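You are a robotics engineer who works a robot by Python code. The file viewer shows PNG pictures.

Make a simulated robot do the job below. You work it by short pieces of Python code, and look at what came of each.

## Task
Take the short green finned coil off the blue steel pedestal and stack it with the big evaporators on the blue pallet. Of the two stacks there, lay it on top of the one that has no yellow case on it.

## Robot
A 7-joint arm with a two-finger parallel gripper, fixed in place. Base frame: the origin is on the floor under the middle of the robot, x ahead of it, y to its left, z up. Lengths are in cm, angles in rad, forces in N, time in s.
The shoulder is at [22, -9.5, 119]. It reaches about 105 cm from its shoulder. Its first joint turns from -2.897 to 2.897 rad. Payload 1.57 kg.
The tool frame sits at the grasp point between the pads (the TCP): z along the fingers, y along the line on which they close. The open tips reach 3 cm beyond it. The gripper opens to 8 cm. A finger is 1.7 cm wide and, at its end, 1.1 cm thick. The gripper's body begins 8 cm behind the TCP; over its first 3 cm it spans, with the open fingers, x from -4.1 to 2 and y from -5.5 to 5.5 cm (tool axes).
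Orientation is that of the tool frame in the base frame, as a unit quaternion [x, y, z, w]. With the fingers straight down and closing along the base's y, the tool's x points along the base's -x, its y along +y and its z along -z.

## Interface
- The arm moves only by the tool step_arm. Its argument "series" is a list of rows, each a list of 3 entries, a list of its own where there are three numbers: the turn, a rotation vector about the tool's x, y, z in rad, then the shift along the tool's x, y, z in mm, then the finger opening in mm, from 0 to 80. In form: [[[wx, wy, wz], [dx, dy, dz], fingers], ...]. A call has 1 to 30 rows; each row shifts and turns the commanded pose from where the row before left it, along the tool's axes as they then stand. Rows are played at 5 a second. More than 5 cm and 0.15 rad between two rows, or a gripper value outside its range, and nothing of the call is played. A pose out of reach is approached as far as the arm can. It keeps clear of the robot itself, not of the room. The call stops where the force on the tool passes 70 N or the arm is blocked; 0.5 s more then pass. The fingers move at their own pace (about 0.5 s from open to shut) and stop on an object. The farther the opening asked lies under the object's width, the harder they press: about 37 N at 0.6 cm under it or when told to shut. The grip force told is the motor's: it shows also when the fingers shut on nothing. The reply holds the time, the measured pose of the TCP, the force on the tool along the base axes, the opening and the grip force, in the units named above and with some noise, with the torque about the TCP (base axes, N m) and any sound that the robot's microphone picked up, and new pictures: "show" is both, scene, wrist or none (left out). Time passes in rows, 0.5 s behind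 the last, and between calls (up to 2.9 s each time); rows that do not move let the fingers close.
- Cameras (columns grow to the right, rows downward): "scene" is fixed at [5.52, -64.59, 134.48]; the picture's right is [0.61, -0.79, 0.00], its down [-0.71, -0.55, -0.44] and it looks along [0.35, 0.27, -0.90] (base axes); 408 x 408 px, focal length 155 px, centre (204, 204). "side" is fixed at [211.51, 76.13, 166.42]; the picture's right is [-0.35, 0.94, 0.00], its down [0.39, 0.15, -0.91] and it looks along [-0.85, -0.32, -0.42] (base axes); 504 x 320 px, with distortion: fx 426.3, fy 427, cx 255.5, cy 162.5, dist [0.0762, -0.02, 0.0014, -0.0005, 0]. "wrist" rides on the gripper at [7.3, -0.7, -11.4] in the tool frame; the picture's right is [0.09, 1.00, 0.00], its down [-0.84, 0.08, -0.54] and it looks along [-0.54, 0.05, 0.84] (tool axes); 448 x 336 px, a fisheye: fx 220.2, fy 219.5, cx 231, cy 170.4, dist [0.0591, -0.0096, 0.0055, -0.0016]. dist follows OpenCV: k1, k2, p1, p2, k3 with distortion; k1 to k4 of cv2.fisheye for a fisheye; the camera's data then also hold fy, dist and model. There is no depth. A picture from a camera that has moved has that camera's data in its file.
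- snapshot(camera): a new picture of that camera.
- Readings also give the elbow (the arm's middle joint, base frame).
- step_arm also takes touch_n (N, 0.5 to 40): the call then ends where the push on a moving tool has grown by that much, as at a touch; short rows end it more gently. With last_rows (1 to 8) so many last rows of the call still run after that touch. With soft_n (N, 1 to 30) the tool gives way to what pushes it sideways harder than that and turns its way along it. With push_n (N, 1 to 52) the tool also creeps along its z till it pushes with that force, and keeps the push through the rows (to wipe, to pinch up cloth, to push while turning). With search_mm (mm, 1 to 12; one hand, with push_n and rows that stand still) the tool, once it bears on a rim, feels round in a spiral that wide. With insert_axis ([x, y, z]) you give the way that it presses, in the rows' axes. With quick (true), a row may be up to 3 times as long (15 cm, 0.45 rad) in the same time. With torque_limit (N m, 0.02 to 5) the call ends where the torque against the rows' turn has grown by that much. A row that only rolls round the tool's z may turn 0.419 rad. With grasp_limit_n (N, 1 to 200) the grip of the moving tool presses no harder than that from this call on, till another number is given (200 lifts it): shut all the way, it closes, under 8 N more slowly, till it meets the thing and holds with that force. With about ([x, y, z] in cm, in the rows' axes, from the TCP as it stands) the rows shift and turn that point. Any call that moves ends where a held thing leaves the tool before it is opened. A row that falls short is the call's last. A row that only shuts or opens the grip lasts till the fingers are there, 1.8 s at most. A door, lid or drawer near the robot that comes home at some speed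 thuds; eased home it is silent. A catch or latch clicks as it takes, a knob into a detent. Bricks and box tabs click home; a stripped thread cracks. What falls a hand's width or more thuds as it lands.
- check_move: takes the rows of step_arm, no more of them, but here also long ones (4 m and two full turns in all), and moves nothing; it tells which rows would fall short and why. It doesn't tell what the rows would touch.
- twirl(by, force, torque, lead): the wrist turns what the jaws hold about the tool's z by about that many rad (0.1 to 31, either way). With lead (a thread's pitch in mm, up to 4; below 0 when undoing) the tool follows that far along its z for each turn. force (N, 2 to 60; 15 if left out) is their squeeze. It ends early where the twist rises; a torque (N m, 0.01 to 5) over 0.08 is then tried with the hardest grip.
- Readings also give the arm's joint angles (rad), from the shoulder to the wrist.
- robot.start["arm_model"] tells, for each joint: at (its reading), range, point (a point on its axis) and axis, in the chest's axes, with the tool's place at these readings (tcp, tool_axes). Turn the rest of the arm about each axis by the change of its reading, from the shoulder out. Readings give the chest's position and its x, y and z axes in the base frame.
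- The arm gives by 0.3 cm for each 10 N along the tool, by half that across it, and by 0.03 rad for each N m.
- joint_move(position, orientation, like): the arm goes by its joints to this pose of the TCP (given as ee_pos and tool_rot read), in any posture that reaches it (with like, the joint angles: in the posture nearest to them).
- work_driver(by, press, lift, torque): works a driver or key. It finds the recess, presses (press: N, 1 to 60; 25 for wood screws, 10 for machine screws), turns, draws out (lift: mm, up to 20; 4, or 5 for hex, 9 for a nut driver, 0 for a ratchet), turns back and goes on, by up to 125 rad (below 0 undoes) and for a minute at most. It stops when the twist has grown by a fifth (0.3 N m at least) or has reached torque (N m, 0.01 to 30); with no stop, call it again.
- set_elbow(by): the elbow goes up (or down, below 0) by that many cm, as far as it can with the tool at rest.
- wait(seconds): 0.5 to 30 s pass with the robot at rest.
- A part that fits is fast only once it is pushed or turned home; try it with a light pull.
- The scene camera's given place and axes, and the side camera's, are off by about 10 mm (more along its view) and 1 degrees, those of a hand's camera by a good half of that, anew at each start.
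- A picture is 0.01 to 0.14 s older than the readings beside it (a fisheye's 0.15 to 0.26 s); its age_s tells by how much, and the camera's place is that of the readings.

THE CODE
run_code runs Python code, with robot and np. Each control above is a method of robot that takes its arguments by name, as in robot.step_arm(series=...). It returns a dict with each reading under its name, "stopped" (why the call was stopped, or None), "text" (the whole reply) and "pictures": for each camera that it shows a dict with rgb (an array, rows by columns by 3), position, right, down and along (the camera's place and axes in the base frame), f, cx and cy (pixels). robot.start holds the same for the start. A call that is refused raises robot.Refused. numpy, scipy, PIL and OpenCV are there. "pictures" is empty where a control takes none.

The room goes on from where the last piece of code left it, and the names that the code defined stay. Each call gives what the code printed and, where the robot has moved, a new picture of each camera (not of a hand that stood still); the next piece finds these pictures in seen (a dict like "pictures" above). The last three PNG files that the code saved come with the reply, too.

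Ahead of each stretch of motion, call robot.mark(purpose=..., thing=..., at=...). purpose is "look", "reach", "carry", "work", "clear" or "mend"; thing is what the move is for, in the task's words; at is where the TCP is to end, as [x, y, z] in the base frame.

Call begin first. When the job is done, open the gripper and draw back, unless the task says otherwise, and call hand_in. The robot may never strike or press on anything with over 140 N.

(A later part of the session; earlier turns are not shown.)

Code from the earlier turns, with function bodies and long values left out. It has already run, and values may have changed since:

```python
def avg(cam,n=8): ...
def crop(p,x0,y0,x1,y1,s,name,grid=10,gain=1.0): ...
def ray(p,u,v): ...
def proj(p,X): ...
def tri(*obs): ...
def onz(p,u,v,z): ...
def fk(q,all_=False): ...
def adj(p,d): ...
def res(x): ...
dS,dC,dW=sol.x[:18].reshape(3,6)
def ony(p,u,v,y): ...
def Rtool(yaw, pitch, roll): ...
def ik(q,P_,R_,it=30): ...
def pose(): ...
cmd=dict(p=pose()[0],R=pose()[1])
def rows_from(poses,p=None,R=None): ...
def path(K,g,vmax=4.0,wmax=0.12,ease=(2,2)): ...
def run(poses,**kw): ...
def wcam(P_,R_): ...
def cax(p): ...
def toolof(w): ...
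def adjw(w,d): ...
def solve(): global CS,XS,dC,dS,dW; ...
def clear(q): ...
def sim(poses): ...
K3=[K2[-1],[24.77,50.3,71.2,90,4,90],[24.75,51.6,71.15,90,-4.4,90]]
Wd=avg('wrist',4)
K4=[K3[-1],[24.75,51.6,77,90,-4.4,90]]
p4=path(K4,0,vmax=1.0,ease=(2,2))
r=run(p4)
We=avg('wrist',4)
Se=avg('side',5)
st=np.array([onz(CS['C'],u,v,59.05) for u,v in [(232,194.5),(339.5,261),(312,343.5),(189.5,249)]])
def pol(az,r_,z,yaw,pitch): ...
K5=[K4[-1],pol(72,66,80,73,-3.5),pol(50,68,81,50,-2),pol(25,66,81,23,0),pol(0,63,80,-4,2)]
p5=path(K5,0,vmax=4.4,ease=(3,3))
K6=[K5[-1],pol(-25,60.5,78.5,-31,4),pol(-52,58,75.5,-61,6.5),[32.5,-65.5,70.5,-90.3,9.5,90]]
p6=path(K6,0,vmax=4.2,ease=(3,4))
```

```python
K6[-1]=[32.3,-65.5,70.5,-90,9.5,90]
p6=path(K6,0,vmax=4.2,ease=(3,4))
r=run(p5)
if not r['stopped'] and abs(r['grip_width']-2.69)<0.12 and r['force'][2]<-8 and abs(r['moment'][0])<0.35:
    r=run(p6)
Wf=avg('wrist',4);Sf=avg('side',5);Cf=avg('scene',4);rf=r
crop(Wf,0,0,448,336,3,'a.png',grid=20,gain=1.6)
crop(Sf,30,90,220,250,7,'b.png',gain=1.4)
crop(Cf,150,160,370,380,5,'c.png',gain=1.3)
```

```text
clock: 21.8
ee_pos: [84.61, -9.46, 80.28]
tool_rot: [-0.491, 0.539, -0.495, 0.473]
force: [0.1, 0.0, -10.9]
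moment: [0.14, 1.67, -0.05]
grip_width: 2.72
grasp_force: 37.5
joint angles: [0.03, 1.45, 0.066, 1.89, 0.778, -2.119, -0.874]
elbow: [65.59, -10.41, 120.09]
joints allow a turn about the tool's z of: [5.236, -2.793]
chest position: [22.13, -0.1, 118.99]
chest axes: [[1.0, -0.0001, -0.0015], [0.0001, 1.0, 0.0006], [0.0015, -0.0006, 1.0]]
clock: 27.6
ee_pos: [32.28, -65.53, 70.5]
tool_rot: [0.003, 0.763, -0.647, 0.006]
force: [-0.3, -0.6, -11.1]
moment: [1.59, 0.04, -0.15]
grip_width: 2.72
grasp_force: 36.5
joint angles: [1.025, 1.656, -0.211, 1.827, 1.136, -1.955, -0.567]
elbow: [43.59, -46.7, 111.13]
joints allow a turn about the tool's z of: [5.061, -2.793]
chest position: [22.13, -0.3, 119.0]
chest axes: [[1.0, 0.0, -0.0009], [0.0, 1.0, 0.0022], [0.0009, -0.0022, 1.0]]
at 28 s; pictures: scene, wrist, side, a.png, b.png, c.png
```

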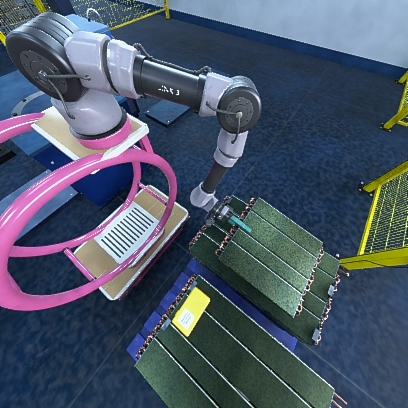

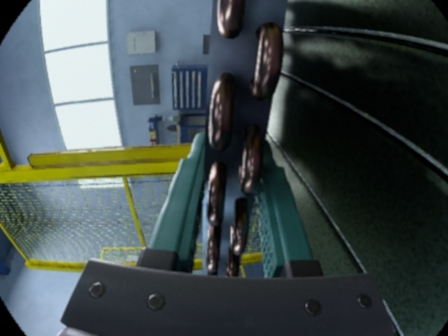

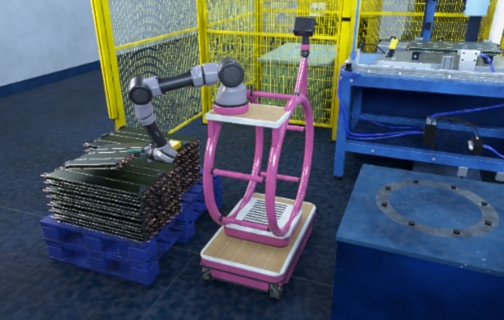

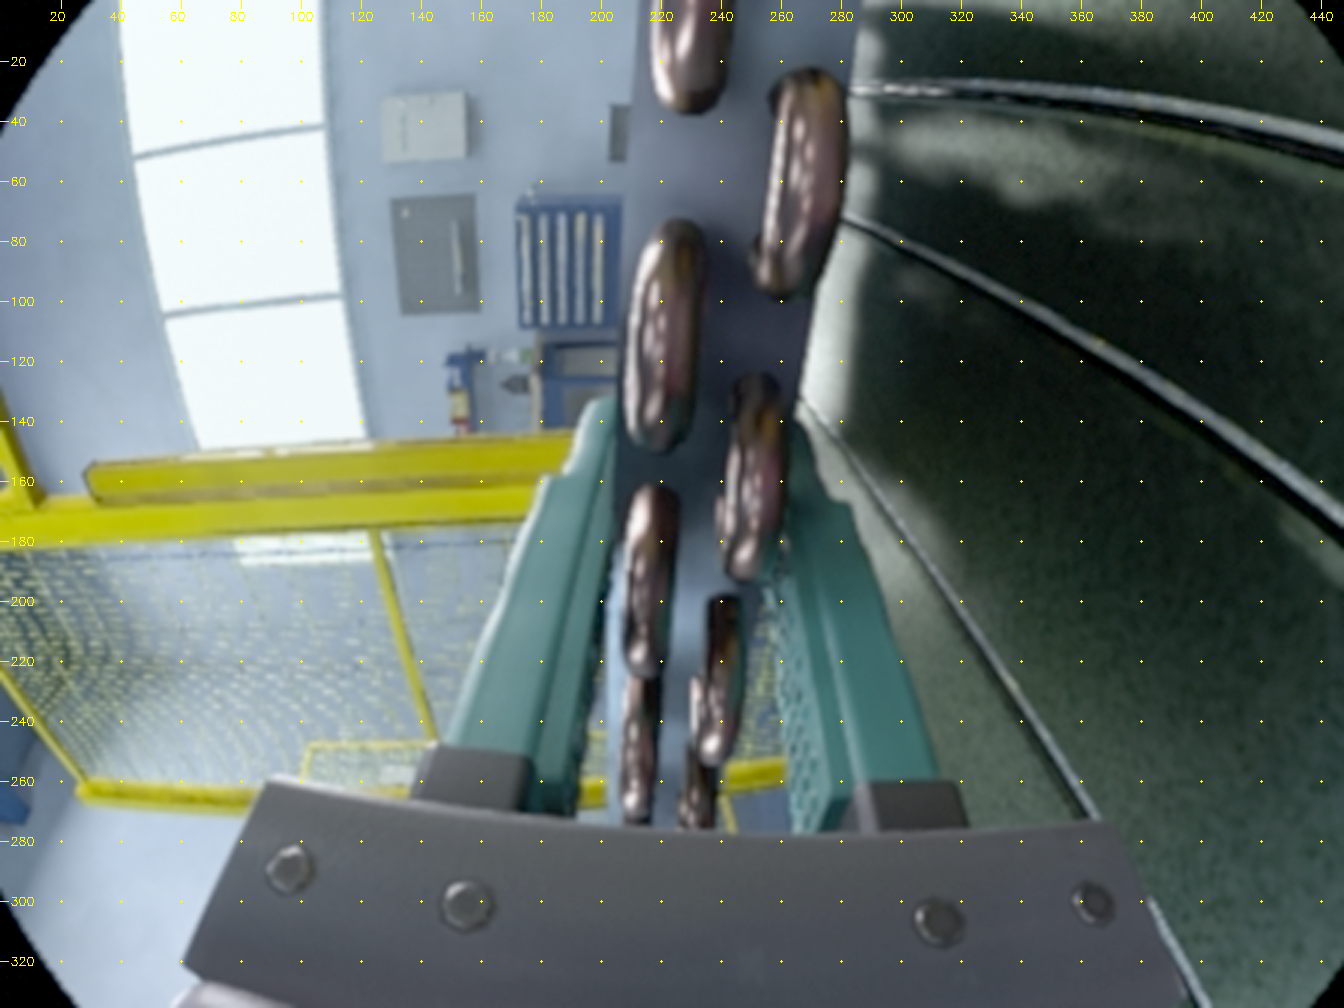

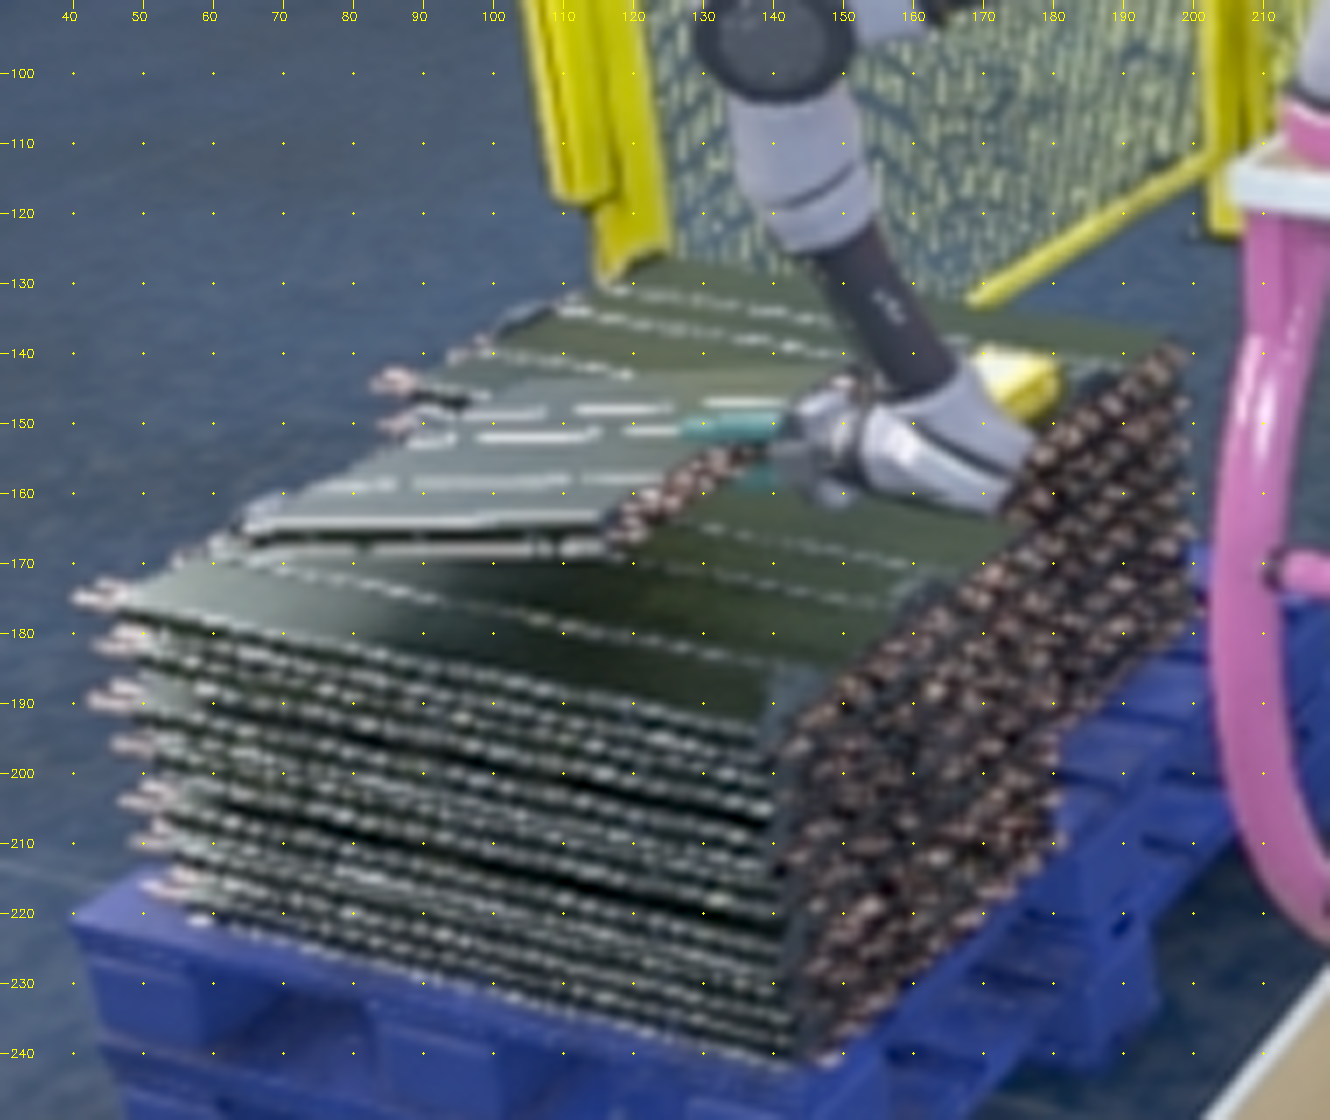

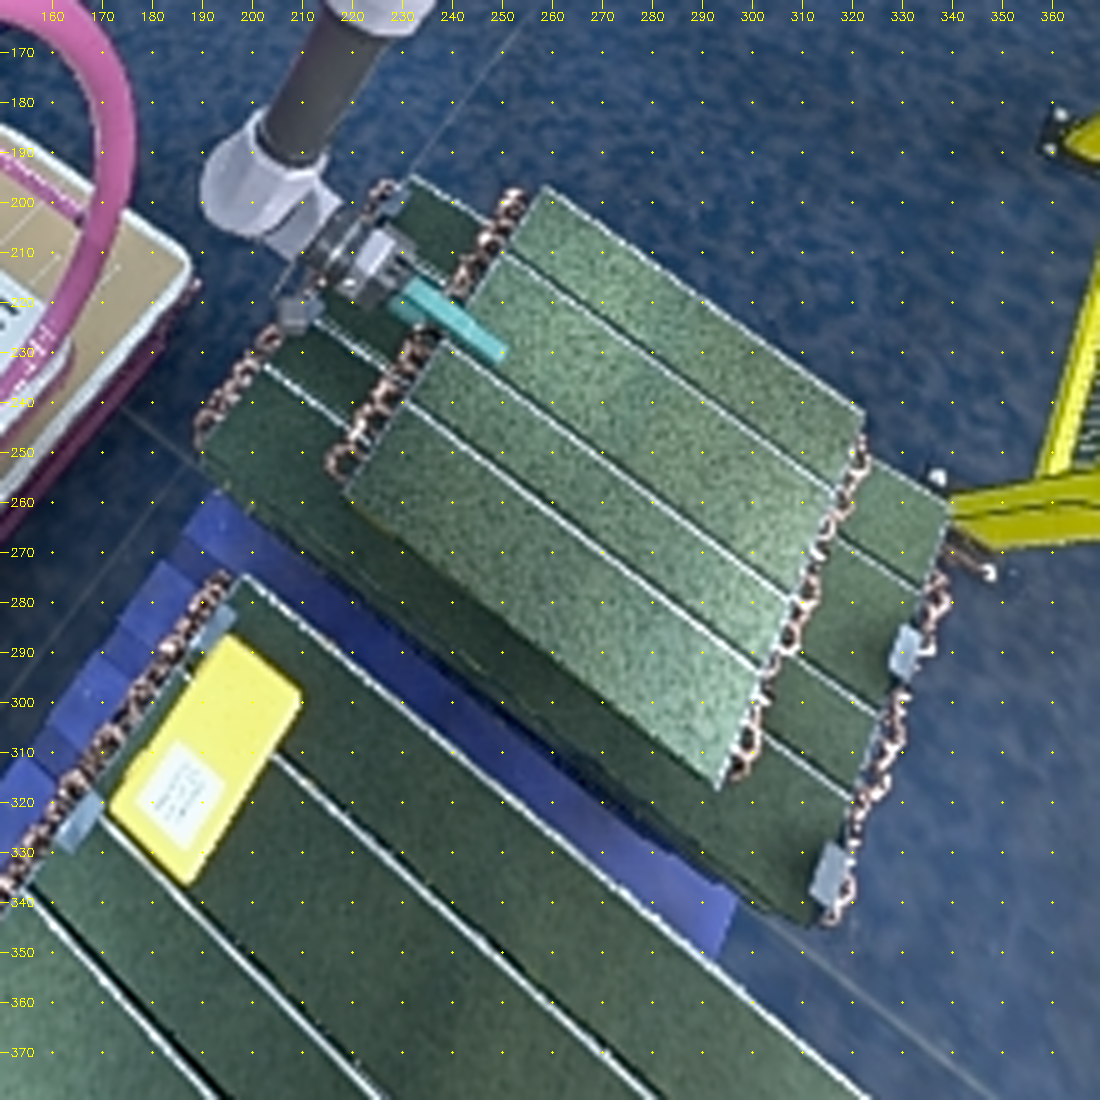

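```python
S_,C_=CS['S'],CS['C']
a=tri((S_,116,163),(C_,258.5,196.7));b=tri((S_,65,164.7),(C_,322.5,242));print(a,b)
print(onz(C_,218,258,a[0][2]),onz(C_,293.5,317.5,b[0][2]))
P_,R_=toolof(Wf);print(P_,R_)
print(tri((S_,127,151),(C_,250,231)),P_+R_@[0,-2.2,3])
wf=adjw(Wf,dW)
for z in (58.5,59,59.5): print(z,[onz(wf,u,v,z).tolist() for u,v in[(320,29),(440,46),(300,82),(440,166),(290,160),(365,270)]])
print([onz(C_,u,v,59.05).tolist() for u,v in[(212,223),(325,302.5)]])
```

```text
(array([ 48.9, -63.2,  73.4]), [0.15, 0.15]) (array([ 49.6, -96.4,  67.4]), [0.07, 0.07])
[ 15.5 -63.8  73.4] [ 16.1 -97.   67.4]
[ 32.303 -65.49   70.63 ] [[-1.     0.013  0.005]
 [-0.003  0.163 -0.987]
 [-0.014 -0.987 -0.163]]
(array([ 32.5, -68.3,  72.8]), [0.02, 0.02]) [ 32.291 -68.808  72.312]
58.5 [[22.9, -79.7, 58.5], [23.1, -63.9, 58.5], [30.2, -82.5, 58.5], [30.1, -60.8, 58.5], [41.6, -80.5, 58.5], [41.3, -61.1, 58.5]]
59 [[23.0, -78.8, 59.0], [23.2, -63.5, 59.0], [30.1, -81.5, 59.0], [29.9, -60.6, 59.0], [41.0, -79.6, 59.0], [40.8, -60.9, 59.0]]
59.5 [[23.1, -78.0, 59.5], [23.3, -63.2, 59.5], [29.9, -80.6, 59.5], [29.8, -60.4, 59.5], [40.5, -78.7, 59.5], [40.2, -60.6, 59.5]]
[[30.3, -51.1, 59.0], [30.2, -109.4, 59.0]]
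at 28 s; pictures: none, as the robot has not moved
```

```python
K7=[K6[-1],[32.15,-65.5,64.3,-90.2,9,89.3]]
p7=path(K7,0,vmax=0.5,ease=(0,4))
print(len(p7),robot.check_move(series=rows_from(p7))['text'])
r=run(p7,touch_n=2.5)
Wg=avg('wrist',4);Sg=avg('side',5);Cg=avg('scene',4);rg=r
print(toolof(Wg))
crop(Wg,0,0,448,336,3,'a.png',grid=20,gain=1.6)
crop(Sg,30,110,220,230,7,'b.png',gain=1.4)
```

```text
15 every row is in reach
clock: 31.4
ee_pos: [32.21, -65.53, 64.54]
tool_rot: [-0.001, 0.757, -0.654, -0.003]
force: [0.6, -0.9, -10.7]
moment: [1.23, -0.16, -0.05]
grip_width: 2.69
grasp_force: 36.6
joint angles: [1.044, 1.798, -0.192, 1.642, 1.154, -1.937, -0.63]
elbow: [42.34, -45.63, 105.11]
joints allow a turn about the tool's z of: [4.712, -2.618]
chest position: [22.13, -0.28, 119.0]
chest axes: [[1.0, 0.0, -0.0009], [0.0, 1.0, 0.0021], [0.0009, -0.0021, 1.0]]
stopped in row 15: the force on the tool changed by as much as was asked; the commanded pose now lies on the row's line, as far along as the tool got
(array([ 32.126, -65.423,  64.473]), array([[-1.   , -0.003, -0.006],
       [ 0.005,  0.146, -0.989],
       [ 0.004, -0.989, -0.146]]))
at 31 s; pictures: scene, wrist, side, a.png, b.png
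```

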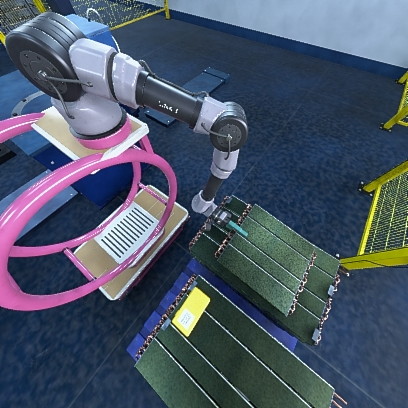

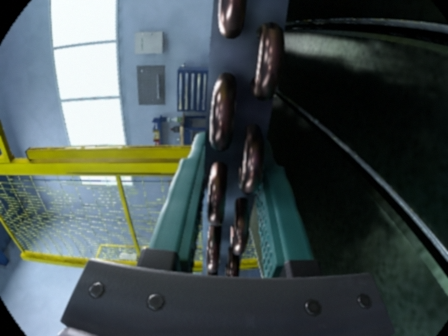

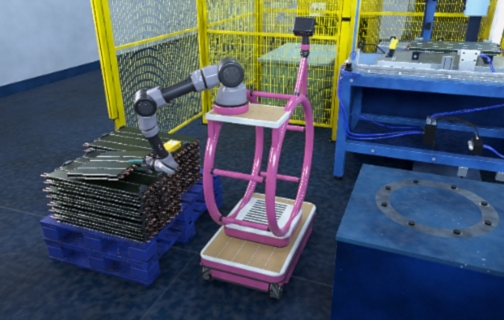

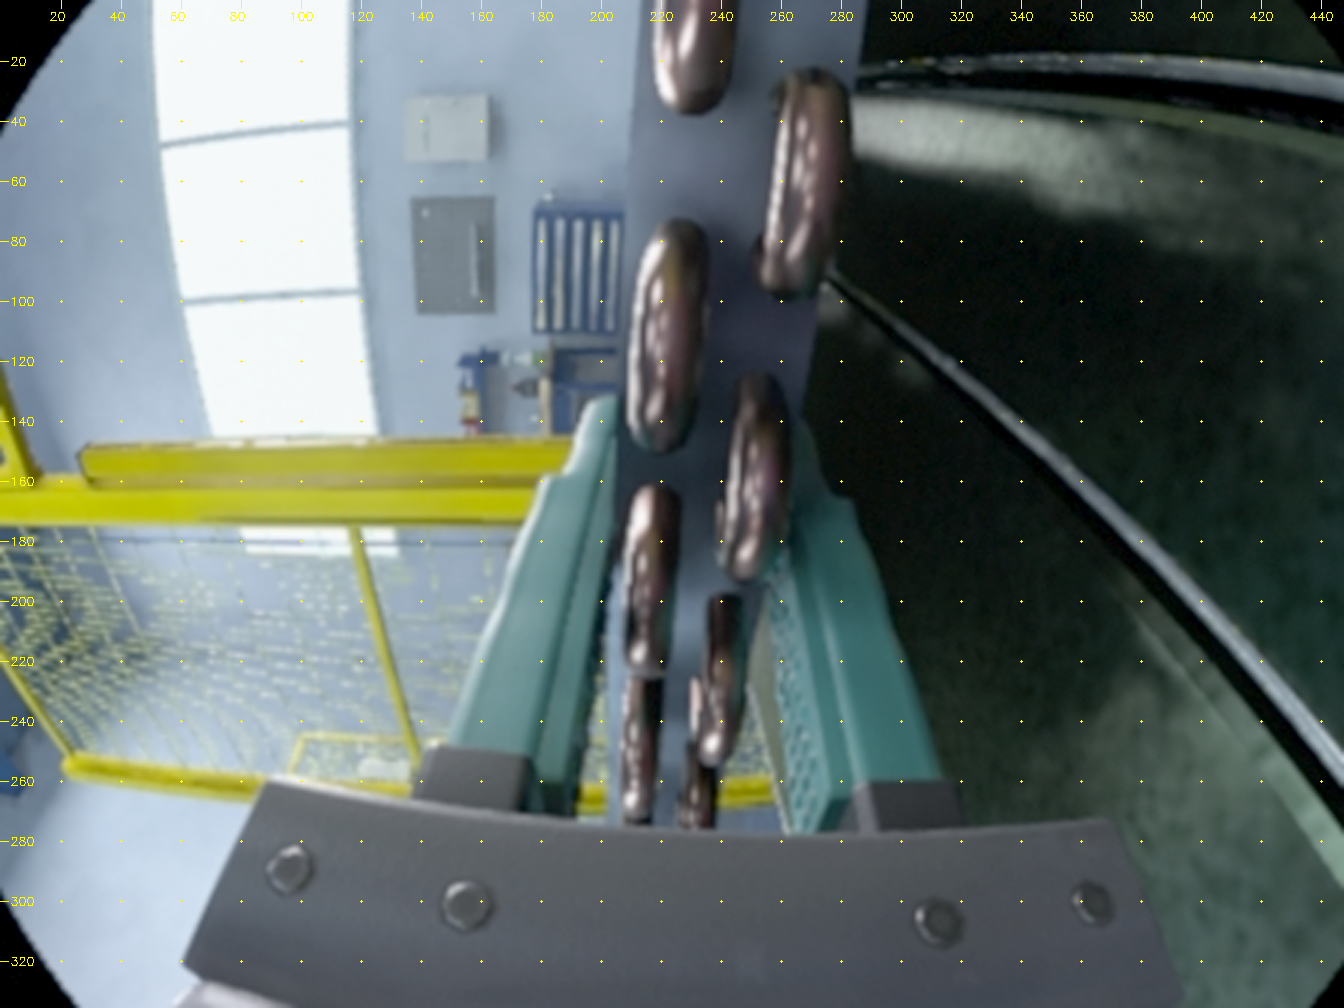

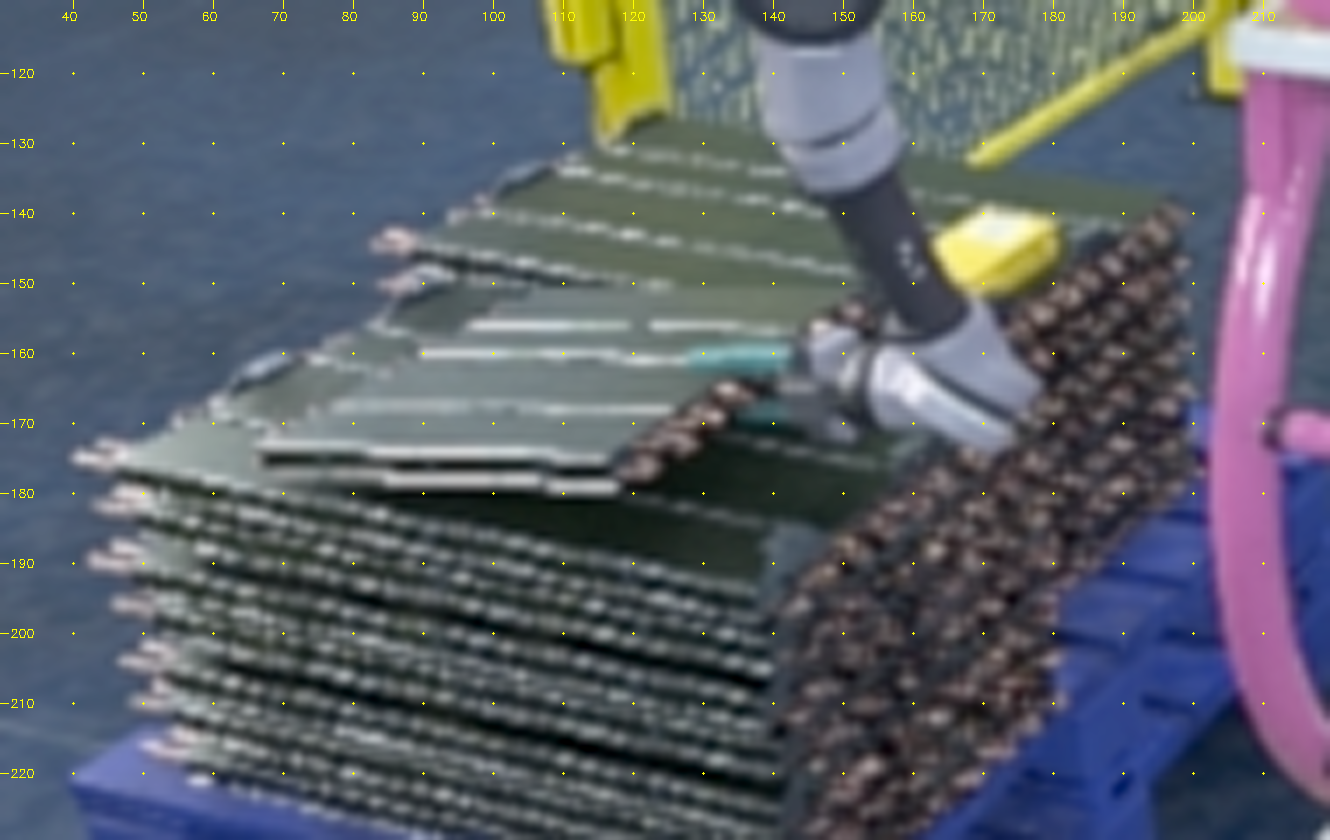

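```python
wg=adjw(Wg,dW)
for z in (58,58.5,59):
    print(z,[onz(wf,u,v,z).tolist() for u,v in[(300,82),(440,166)]],[onz(wg,u,v,z).tolist() for u,v in[(300,109),(360,161),(440,246)]])
def tip_pose(y,z,th,g,x=32.15):
    R=Rtool(-90.1,th,89.6);return (np.array([x,y,z])-R@[0,g/20,3],R,g)
print(cmd['p'],cmd['R'],cmd['p']+cmd['R']@[0,1.35,3])
pA=[(cmd['p'],cmd['R'],34),(cmd['p'],cmd['R'],42)]
T0=cmd['p']+cmd['R']@[0,2.1,3];print(T0)
ss=np.array([.06,.16,.29,.43,.57,.71,.84,.94,1])
gs=[49,56,62,68,74,80,80,80,80]
pB=[tip_pose(T0[1]+(-66.9-T0[1])*s**1.5,T0[2]+(60.0-T0[2])*s,9+26*s,g) for s,g in zip(ss,gs)]
ys=-66.9+np.cumsum([.4,.6,.7,.7,.7,.7,.7,.7,.7,.7,.7,.7])
pC=[tip_pose(y,59.95,35,80) for y in ys]
sim(pA+pB+pC)
```

```text
58 [[30.4, -83.5, 58.0], [30.2, -61.0, 58.0]] [[30.3, -70.9, 58.0], [30.5, -62.5, 58.0], [30.5, -56.4, 58.0]]
58.5 [[30.2, -82.5, 58.5], [30.1, -60.8, 58.5]] [[30.1, -69.9, 58.5], [30.2, -62.0, 58.5], [30.3, -56.3, 58.5]]
59 [[30.1, -81.5, 59.0], [29.9, -60.6, 59.0]] [[29.8, -69.0, 59.0], [29.9, -61.5, 59.0], [30.0, -56.2, 59.0]]
[ 32.21 -65.53  64.54] [[-1.    -0.005 -0.003]
 [ 0.002  0.145 -0.989]
 [ 0.006 -0.989 -0.145]] [ 32.193 -68.302  62.769]
[ 32.189 -68.193  62.027]
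[ 32.2 -65.5  64.5] [ 1.05  1.8  -0.18  1.63  1.14 -1.94 -0.65] 0.0 (np.float64(16.1), np.float64(15.6)) lowtip [ 32.2 -68.3  62.4]
[ 32.2 -65.5  64.5] [ 1.06  1.8  -0.17  1.63  1.14 -1.94 -0.65] 0.0 (np.float64(16.2), np.float64(15.6)) lowtip [ 32.2 -68.2  62. ]
[ 32.2 -65.7  64.9] [ 1.07  1.77 -0.17  1.66  1.09 -1.9  -0.68] 0.0 (np.float64(16.6), np.float64(16.1)) lowtip [ 32.2 -68.2  61.9]
[ 32.2 -65.8  65.1] [ 1.08  1.74 -0.17  1.69  1.04 -1.85 -0.71] 0.0 (np.float64(17.1), np.float64(16.7)) lowtip [ 32.2 -68.1  61.7]
[ 32.2 -66.   65.3] [ 1.09  1.7  -0.16  1.72  0.97 -1.77 -0.75] 0.0 (np.float64(17.7), np.float64(17.3)) lowtip [ 32.2 -68.   61.4]
[ 32.2 -66.2  65.4] [ 1.1   1.67 -0.16  1.75  0.9  -1.68 -0.8 ] 0.0 (np.float64(18.1), np.float64(17.8)) lowtip [ 32.2 -67.8  61.2]
[ 32.2 -66.4  65.5] [ 1.12  1.63 -0.16  1.77  0.83 -1.59 -0.84] 0.0 (np.float64(18.5), np.float64(18.4)) lowtip [ 32.2 -67.6  60.9]
[ 32.2 -66.6  65.5] [ 1.13  1.6  -0.16  1.79  0.76 -1.5  -0.88] 0.0 (np.float64(18.8), np.float64(18.8)) lowtip [ 32.2 -67.4  60.6]
[ 32.2 -66.7  65.3] [ 1.14  1.57 -0.16  1.8   0.71 -1.41 -0.92] 0.0 (np.float64(19.0), np.float64(19.1)) lowtip [ 32.2 -67.2  60.3]
[ 32.2 -66.7  65.1] [ 1.15  1.56 -0.15  1.8   0.66 -1.34 -0.95] 0.0 (np.float64(19.2), np.float64(19.4)) lowtip [ 32.2 -67.   60.1]
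[ 32.2 -66.7  65. ] [ 1.16  1.55 -0.15  1.8   0.64 -1.3  -0.97] 0.0 (np.float64(19.3), np.float64(19.5)) lowtip [ 32.2 -66.9  60. ]
[ 32.2 -66.3  64.9] [ 1.17  1.55 -0.14  1.81  0.64 -1.32 -0.98] 0.0 (np.float64(19.2), np.float64(19.5)) lowtip [ 32.2 -66.5  60. ]
[ 32.2 -65.7  64.9] [ 1.17  1.55 -0.12  1.82  0.65 -1.34 -0.98] 0.0 (np.float64(19.2), np.float64(19.5)) lowtip [ 32.2 -65.9  60. ]
[ 32.2 -65.   64.9] [ 1.18  1.55 -0.11  1.84  0.66 -1.36 -0.98] 0.0 (np.float64(19.2), np.float64(19.5)) lowtip [ 32.2 -65.2  60. ]
[ 32.2 -64.3  64.9] [ 1.18  1.55 -0.1   1.85  0.67 -1.39 -0.98] 0.0 (np.float64(19.1), np.float64(19.5)) lowtip [ 32.2 -64.5  60. ]
[ 32.2 -63.6  64.9] [ 1.19  1.55 -0.09  1.87  0.68 -1.41 -0.97] 0.0 (np.float64(19.1), np.float64(19.5)) lowtip [ 32.2 -63.8  60. ]
[ 32.2 -62.9  64.9] [ 1.19  1.55 -0.08  1.88  0.69 -1.43 -0.97] 0.0 (np.float64(19.1), np.float64(19.5)) lowtip [ 32.2 -63.1  60. ]
[ 32.2 -62.2  64.9] [ 1.19  1.55 -0.08  1.9   0.7  -1.46 -0.97] 0.0 (np.float64(19.0), np.float64(19.5)) lowtip [ 32.2 -62.4  60. ]
[ 32.2 -61.5  64.9] [ 1.2   1.56 -0.07  1.91  0.71 -1.48 -0.96] 0.0 (np.float64(19.0), np.float64(19.4)) lowtip [ 32.2 -61.7  60. ]
[ 32.2 -60.8  64.9] [ 1.2   1.56 -0.06  1.93  0.72 -1.51 -0.95] 0.0 (np.float64(19.0), np.float64(19.4)) lowtip [ 32.2 -61.   60. ]
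[ 32.2 -60.1  64.9] [ 1.2   1.56 -0.05  1.94  0.73 -1.53 -0.95] 0.0 (np.float64(18.9), np.float64(19.4)) lowtip [ 32.2 -60.3  60. ]
[ 32.2 -59.4  64.9] [ 1.2   1.57 -0.05  1.95  0.74 -1.55 -0.94] 0.0 (np.float64(18.9), np.float64(19.3)) lowtip [ 32.2 -59.6  60. ]
[ 32.2 -58.7  64.9] [ 1.2   1.57 -0.04  1.97  0.75 -1.58 -0.93] 0.0 (np.float64(18.8), np.float64(19.3)) lowtip [ 32.2 -58.9  60. ]
every row is in reach
at 31 s; pictures: scene, wrist, side
```

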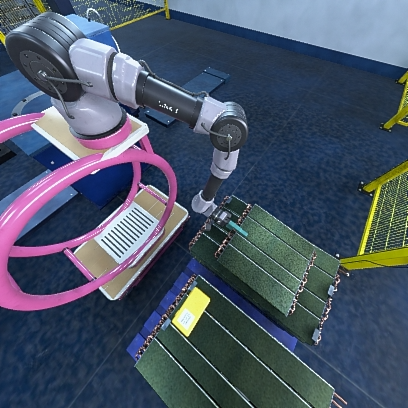

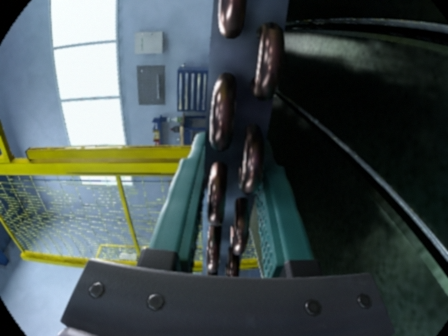

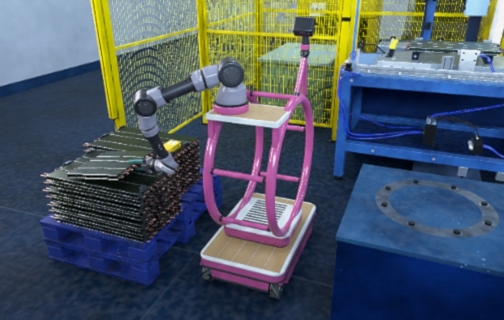

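```python
robot.mark(purpose='carry',thing='short green finned coil',at=pC[2][0].round(1).tolist())
r=run(pA+pB+pC[:3])
Wh=avg('wrist',4);Sh=avg('side',5);Ch=avg('scene',4);rh=r
print(toolof(Wh))
crop(Wh,0,0,448,336,3,'a.png',grid=20,gain=1.6)
crop(Sh,30,110,220,230,7,'b.png',gain=1.4)
crop(Ch,150,160,370,380,5,'c.png',gain=1.3)
```

```text
clock: 35.2
ee_pos: [32.03, -65.24, 64.89]
tool_rot: [-0.004, 0.888, -0.46, -0.003]
force: [0.3, -0.1, -4.6]
moment: [-0.17, -0.04, -0.05]
grip_width: 8.01
grasp_force: 1.9
joint angles: [1.059, 1.566, -0.225, 1.84, 0.665, -1.311, -0.855]
elbow: [42.45, -48.01, 115.16]
joints allow a turn about the tool's z of: [5.411, -3.142]
chest position: [22.12, -0.26, 119.0]
chest axes: [[1.0, 0.0, -0.0009], [0.0, 1.0, 0.0019], [0.0009, -0.0019, 1.0]]
(array([ 32.174, -65.19 ,  64.891]), array([[-1.   , -0.006, -0.004],
       [-0.   ,  0.575, -0.819],
       [ 0.007, -0.819, -0.574]]))
at 35 s; pictures: scene, wrist, side, a.png, b.png, c.png
```

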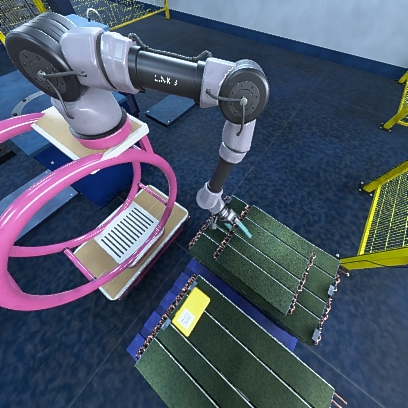

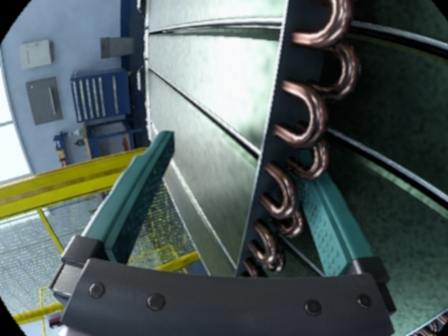

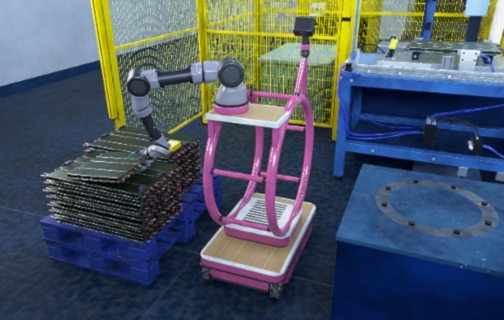

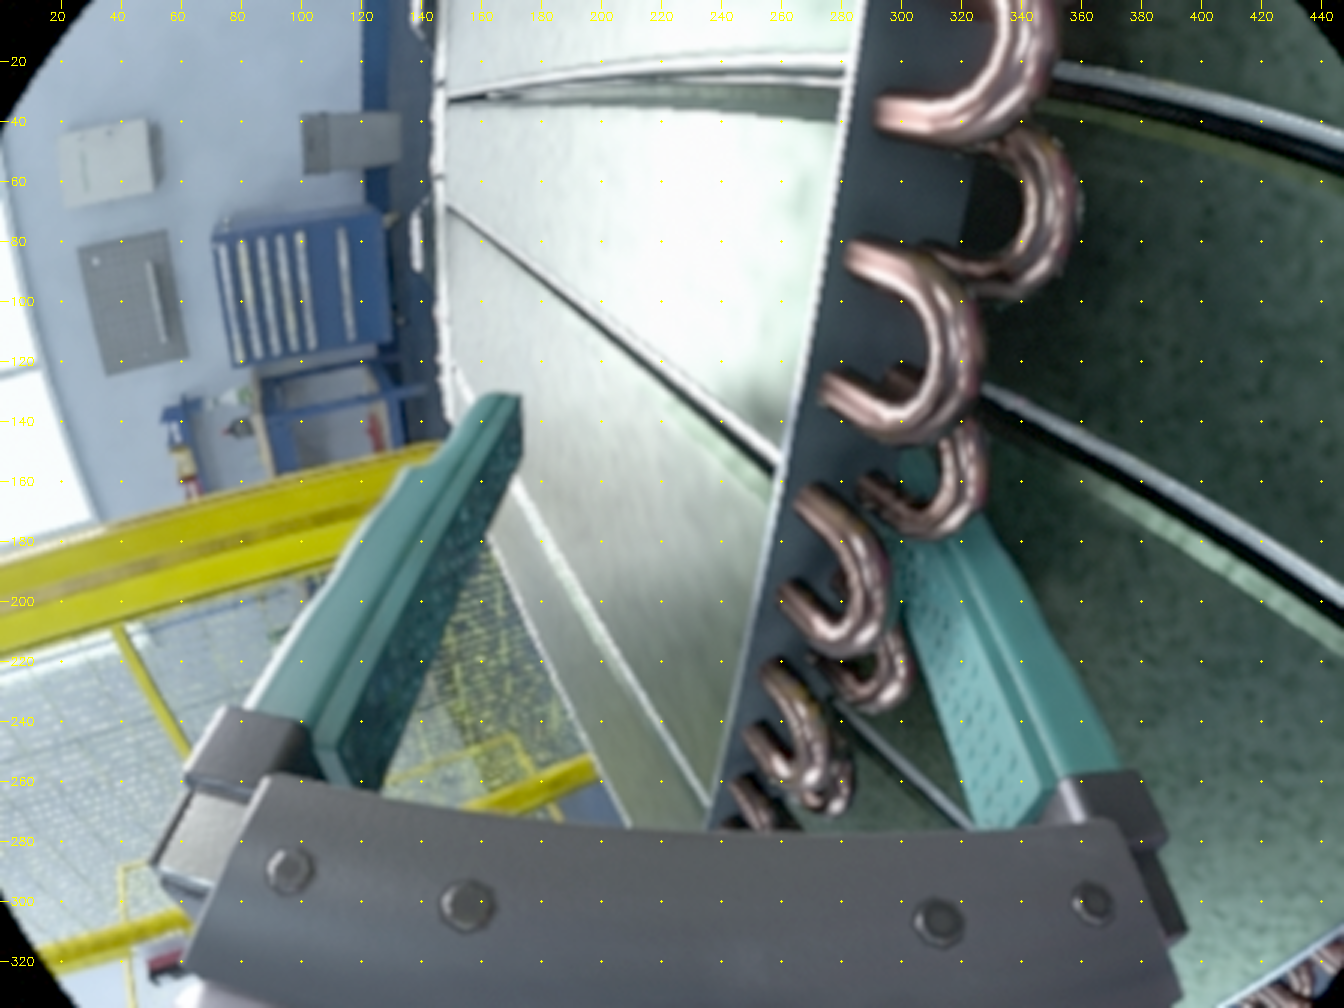

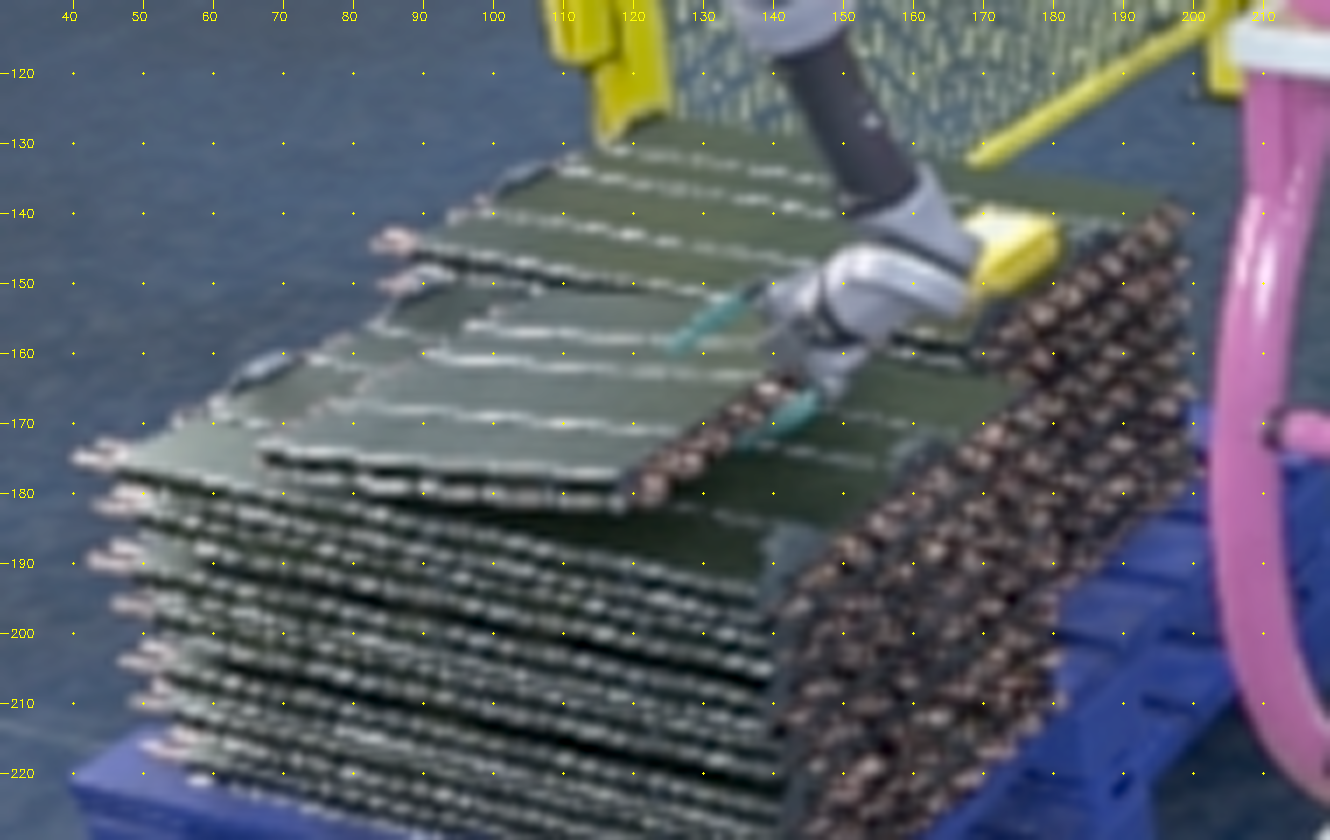

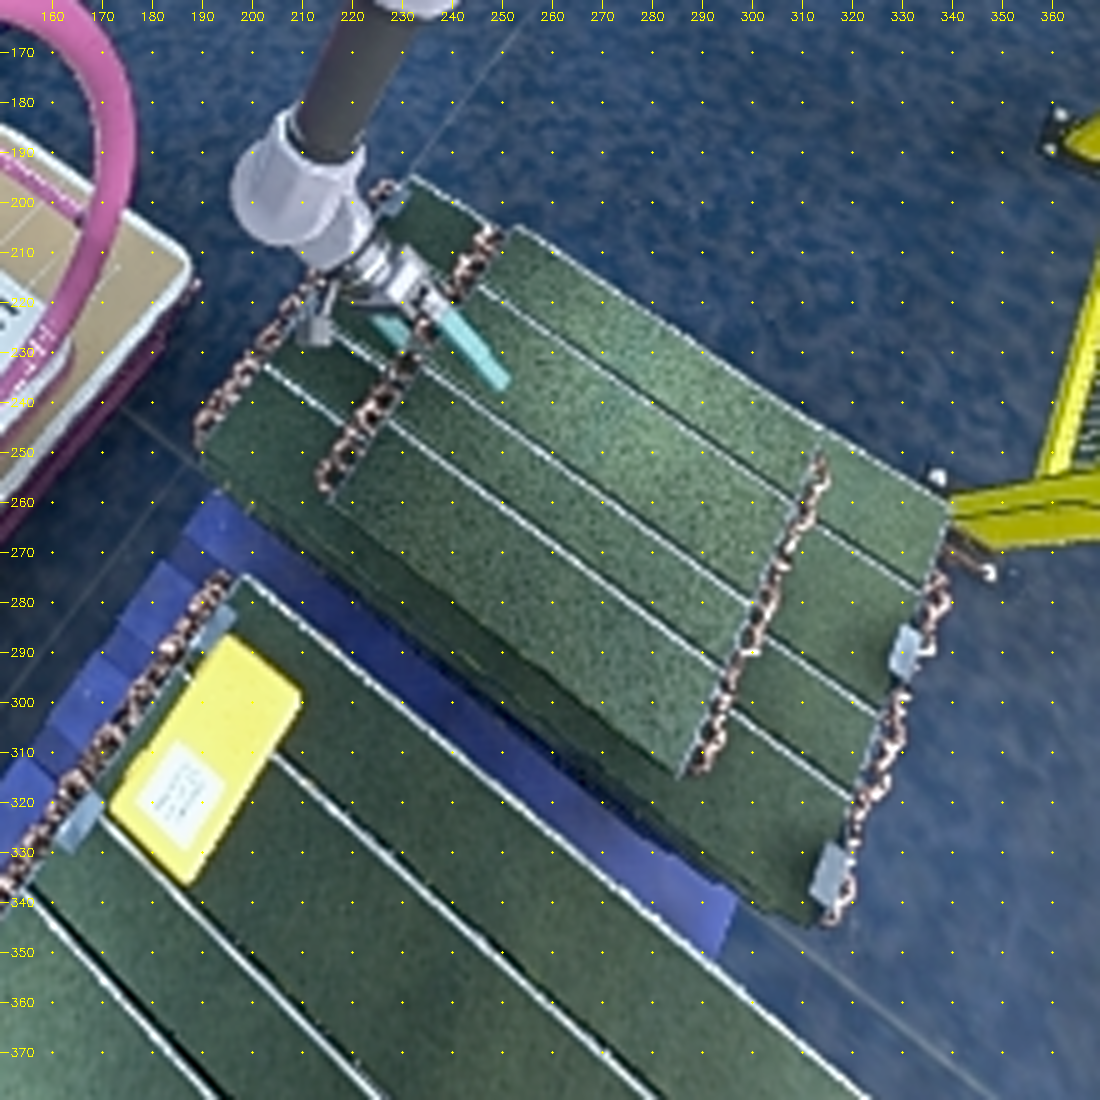

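```python
ys=-65.2+np.cumsum([.3,.5,.6,.6,.6,.5,.5,.4,.4,.4,.4,.5,.6,.7])
pD=[tip_pose(y,59.95-min(i+1,4)*0.04,35,80) for i,y in enumerate(ys)]
robot.mark(purpose='clear',thing='short green finned coil',at=[33,-53,80])
r=run(pD)
Wi=avg('wrist',4);Si=avg('side',5);Ci=avg('scene',4);ri=r
crop(Wi,0,0,448,336,3,'a.png',grid=20,gain=1.4)
crop(Si,30,110,220,230,7,'b.png',gain=1.4)
crop(Ci,150,160,370,380,5,'c.png',gain=1.3)
```

```text
clock: 39.2
ee_pos: [32.08, -58.06, 64.74]
tool_rot: [-0.004, 0.889, -0.458, -0.004]
force: [0.2, -0.3, -0.8]
moment: [-0.02, -0.02, -0.02]
grip_width: 7.96
grasp_force: 0.1
joint angles: [1.026, 1.59, -0.171, 1.979, 0.782, -1.506, -0.768]
elbow: [43.78, -46.81, 113.98]
joints allow a turn about the tool's z of: [5.236, -3.142]
chest position: [22.05, -0.22, 118.92]
chest axes: [[1.0, 0.0, -0.0008], [0.0, 1.0, 0.0016], [0.0008, -0.0016, 1.0]]
at 39 s; pictures: scene, wrist, side, a.png, b.png, c.png
```

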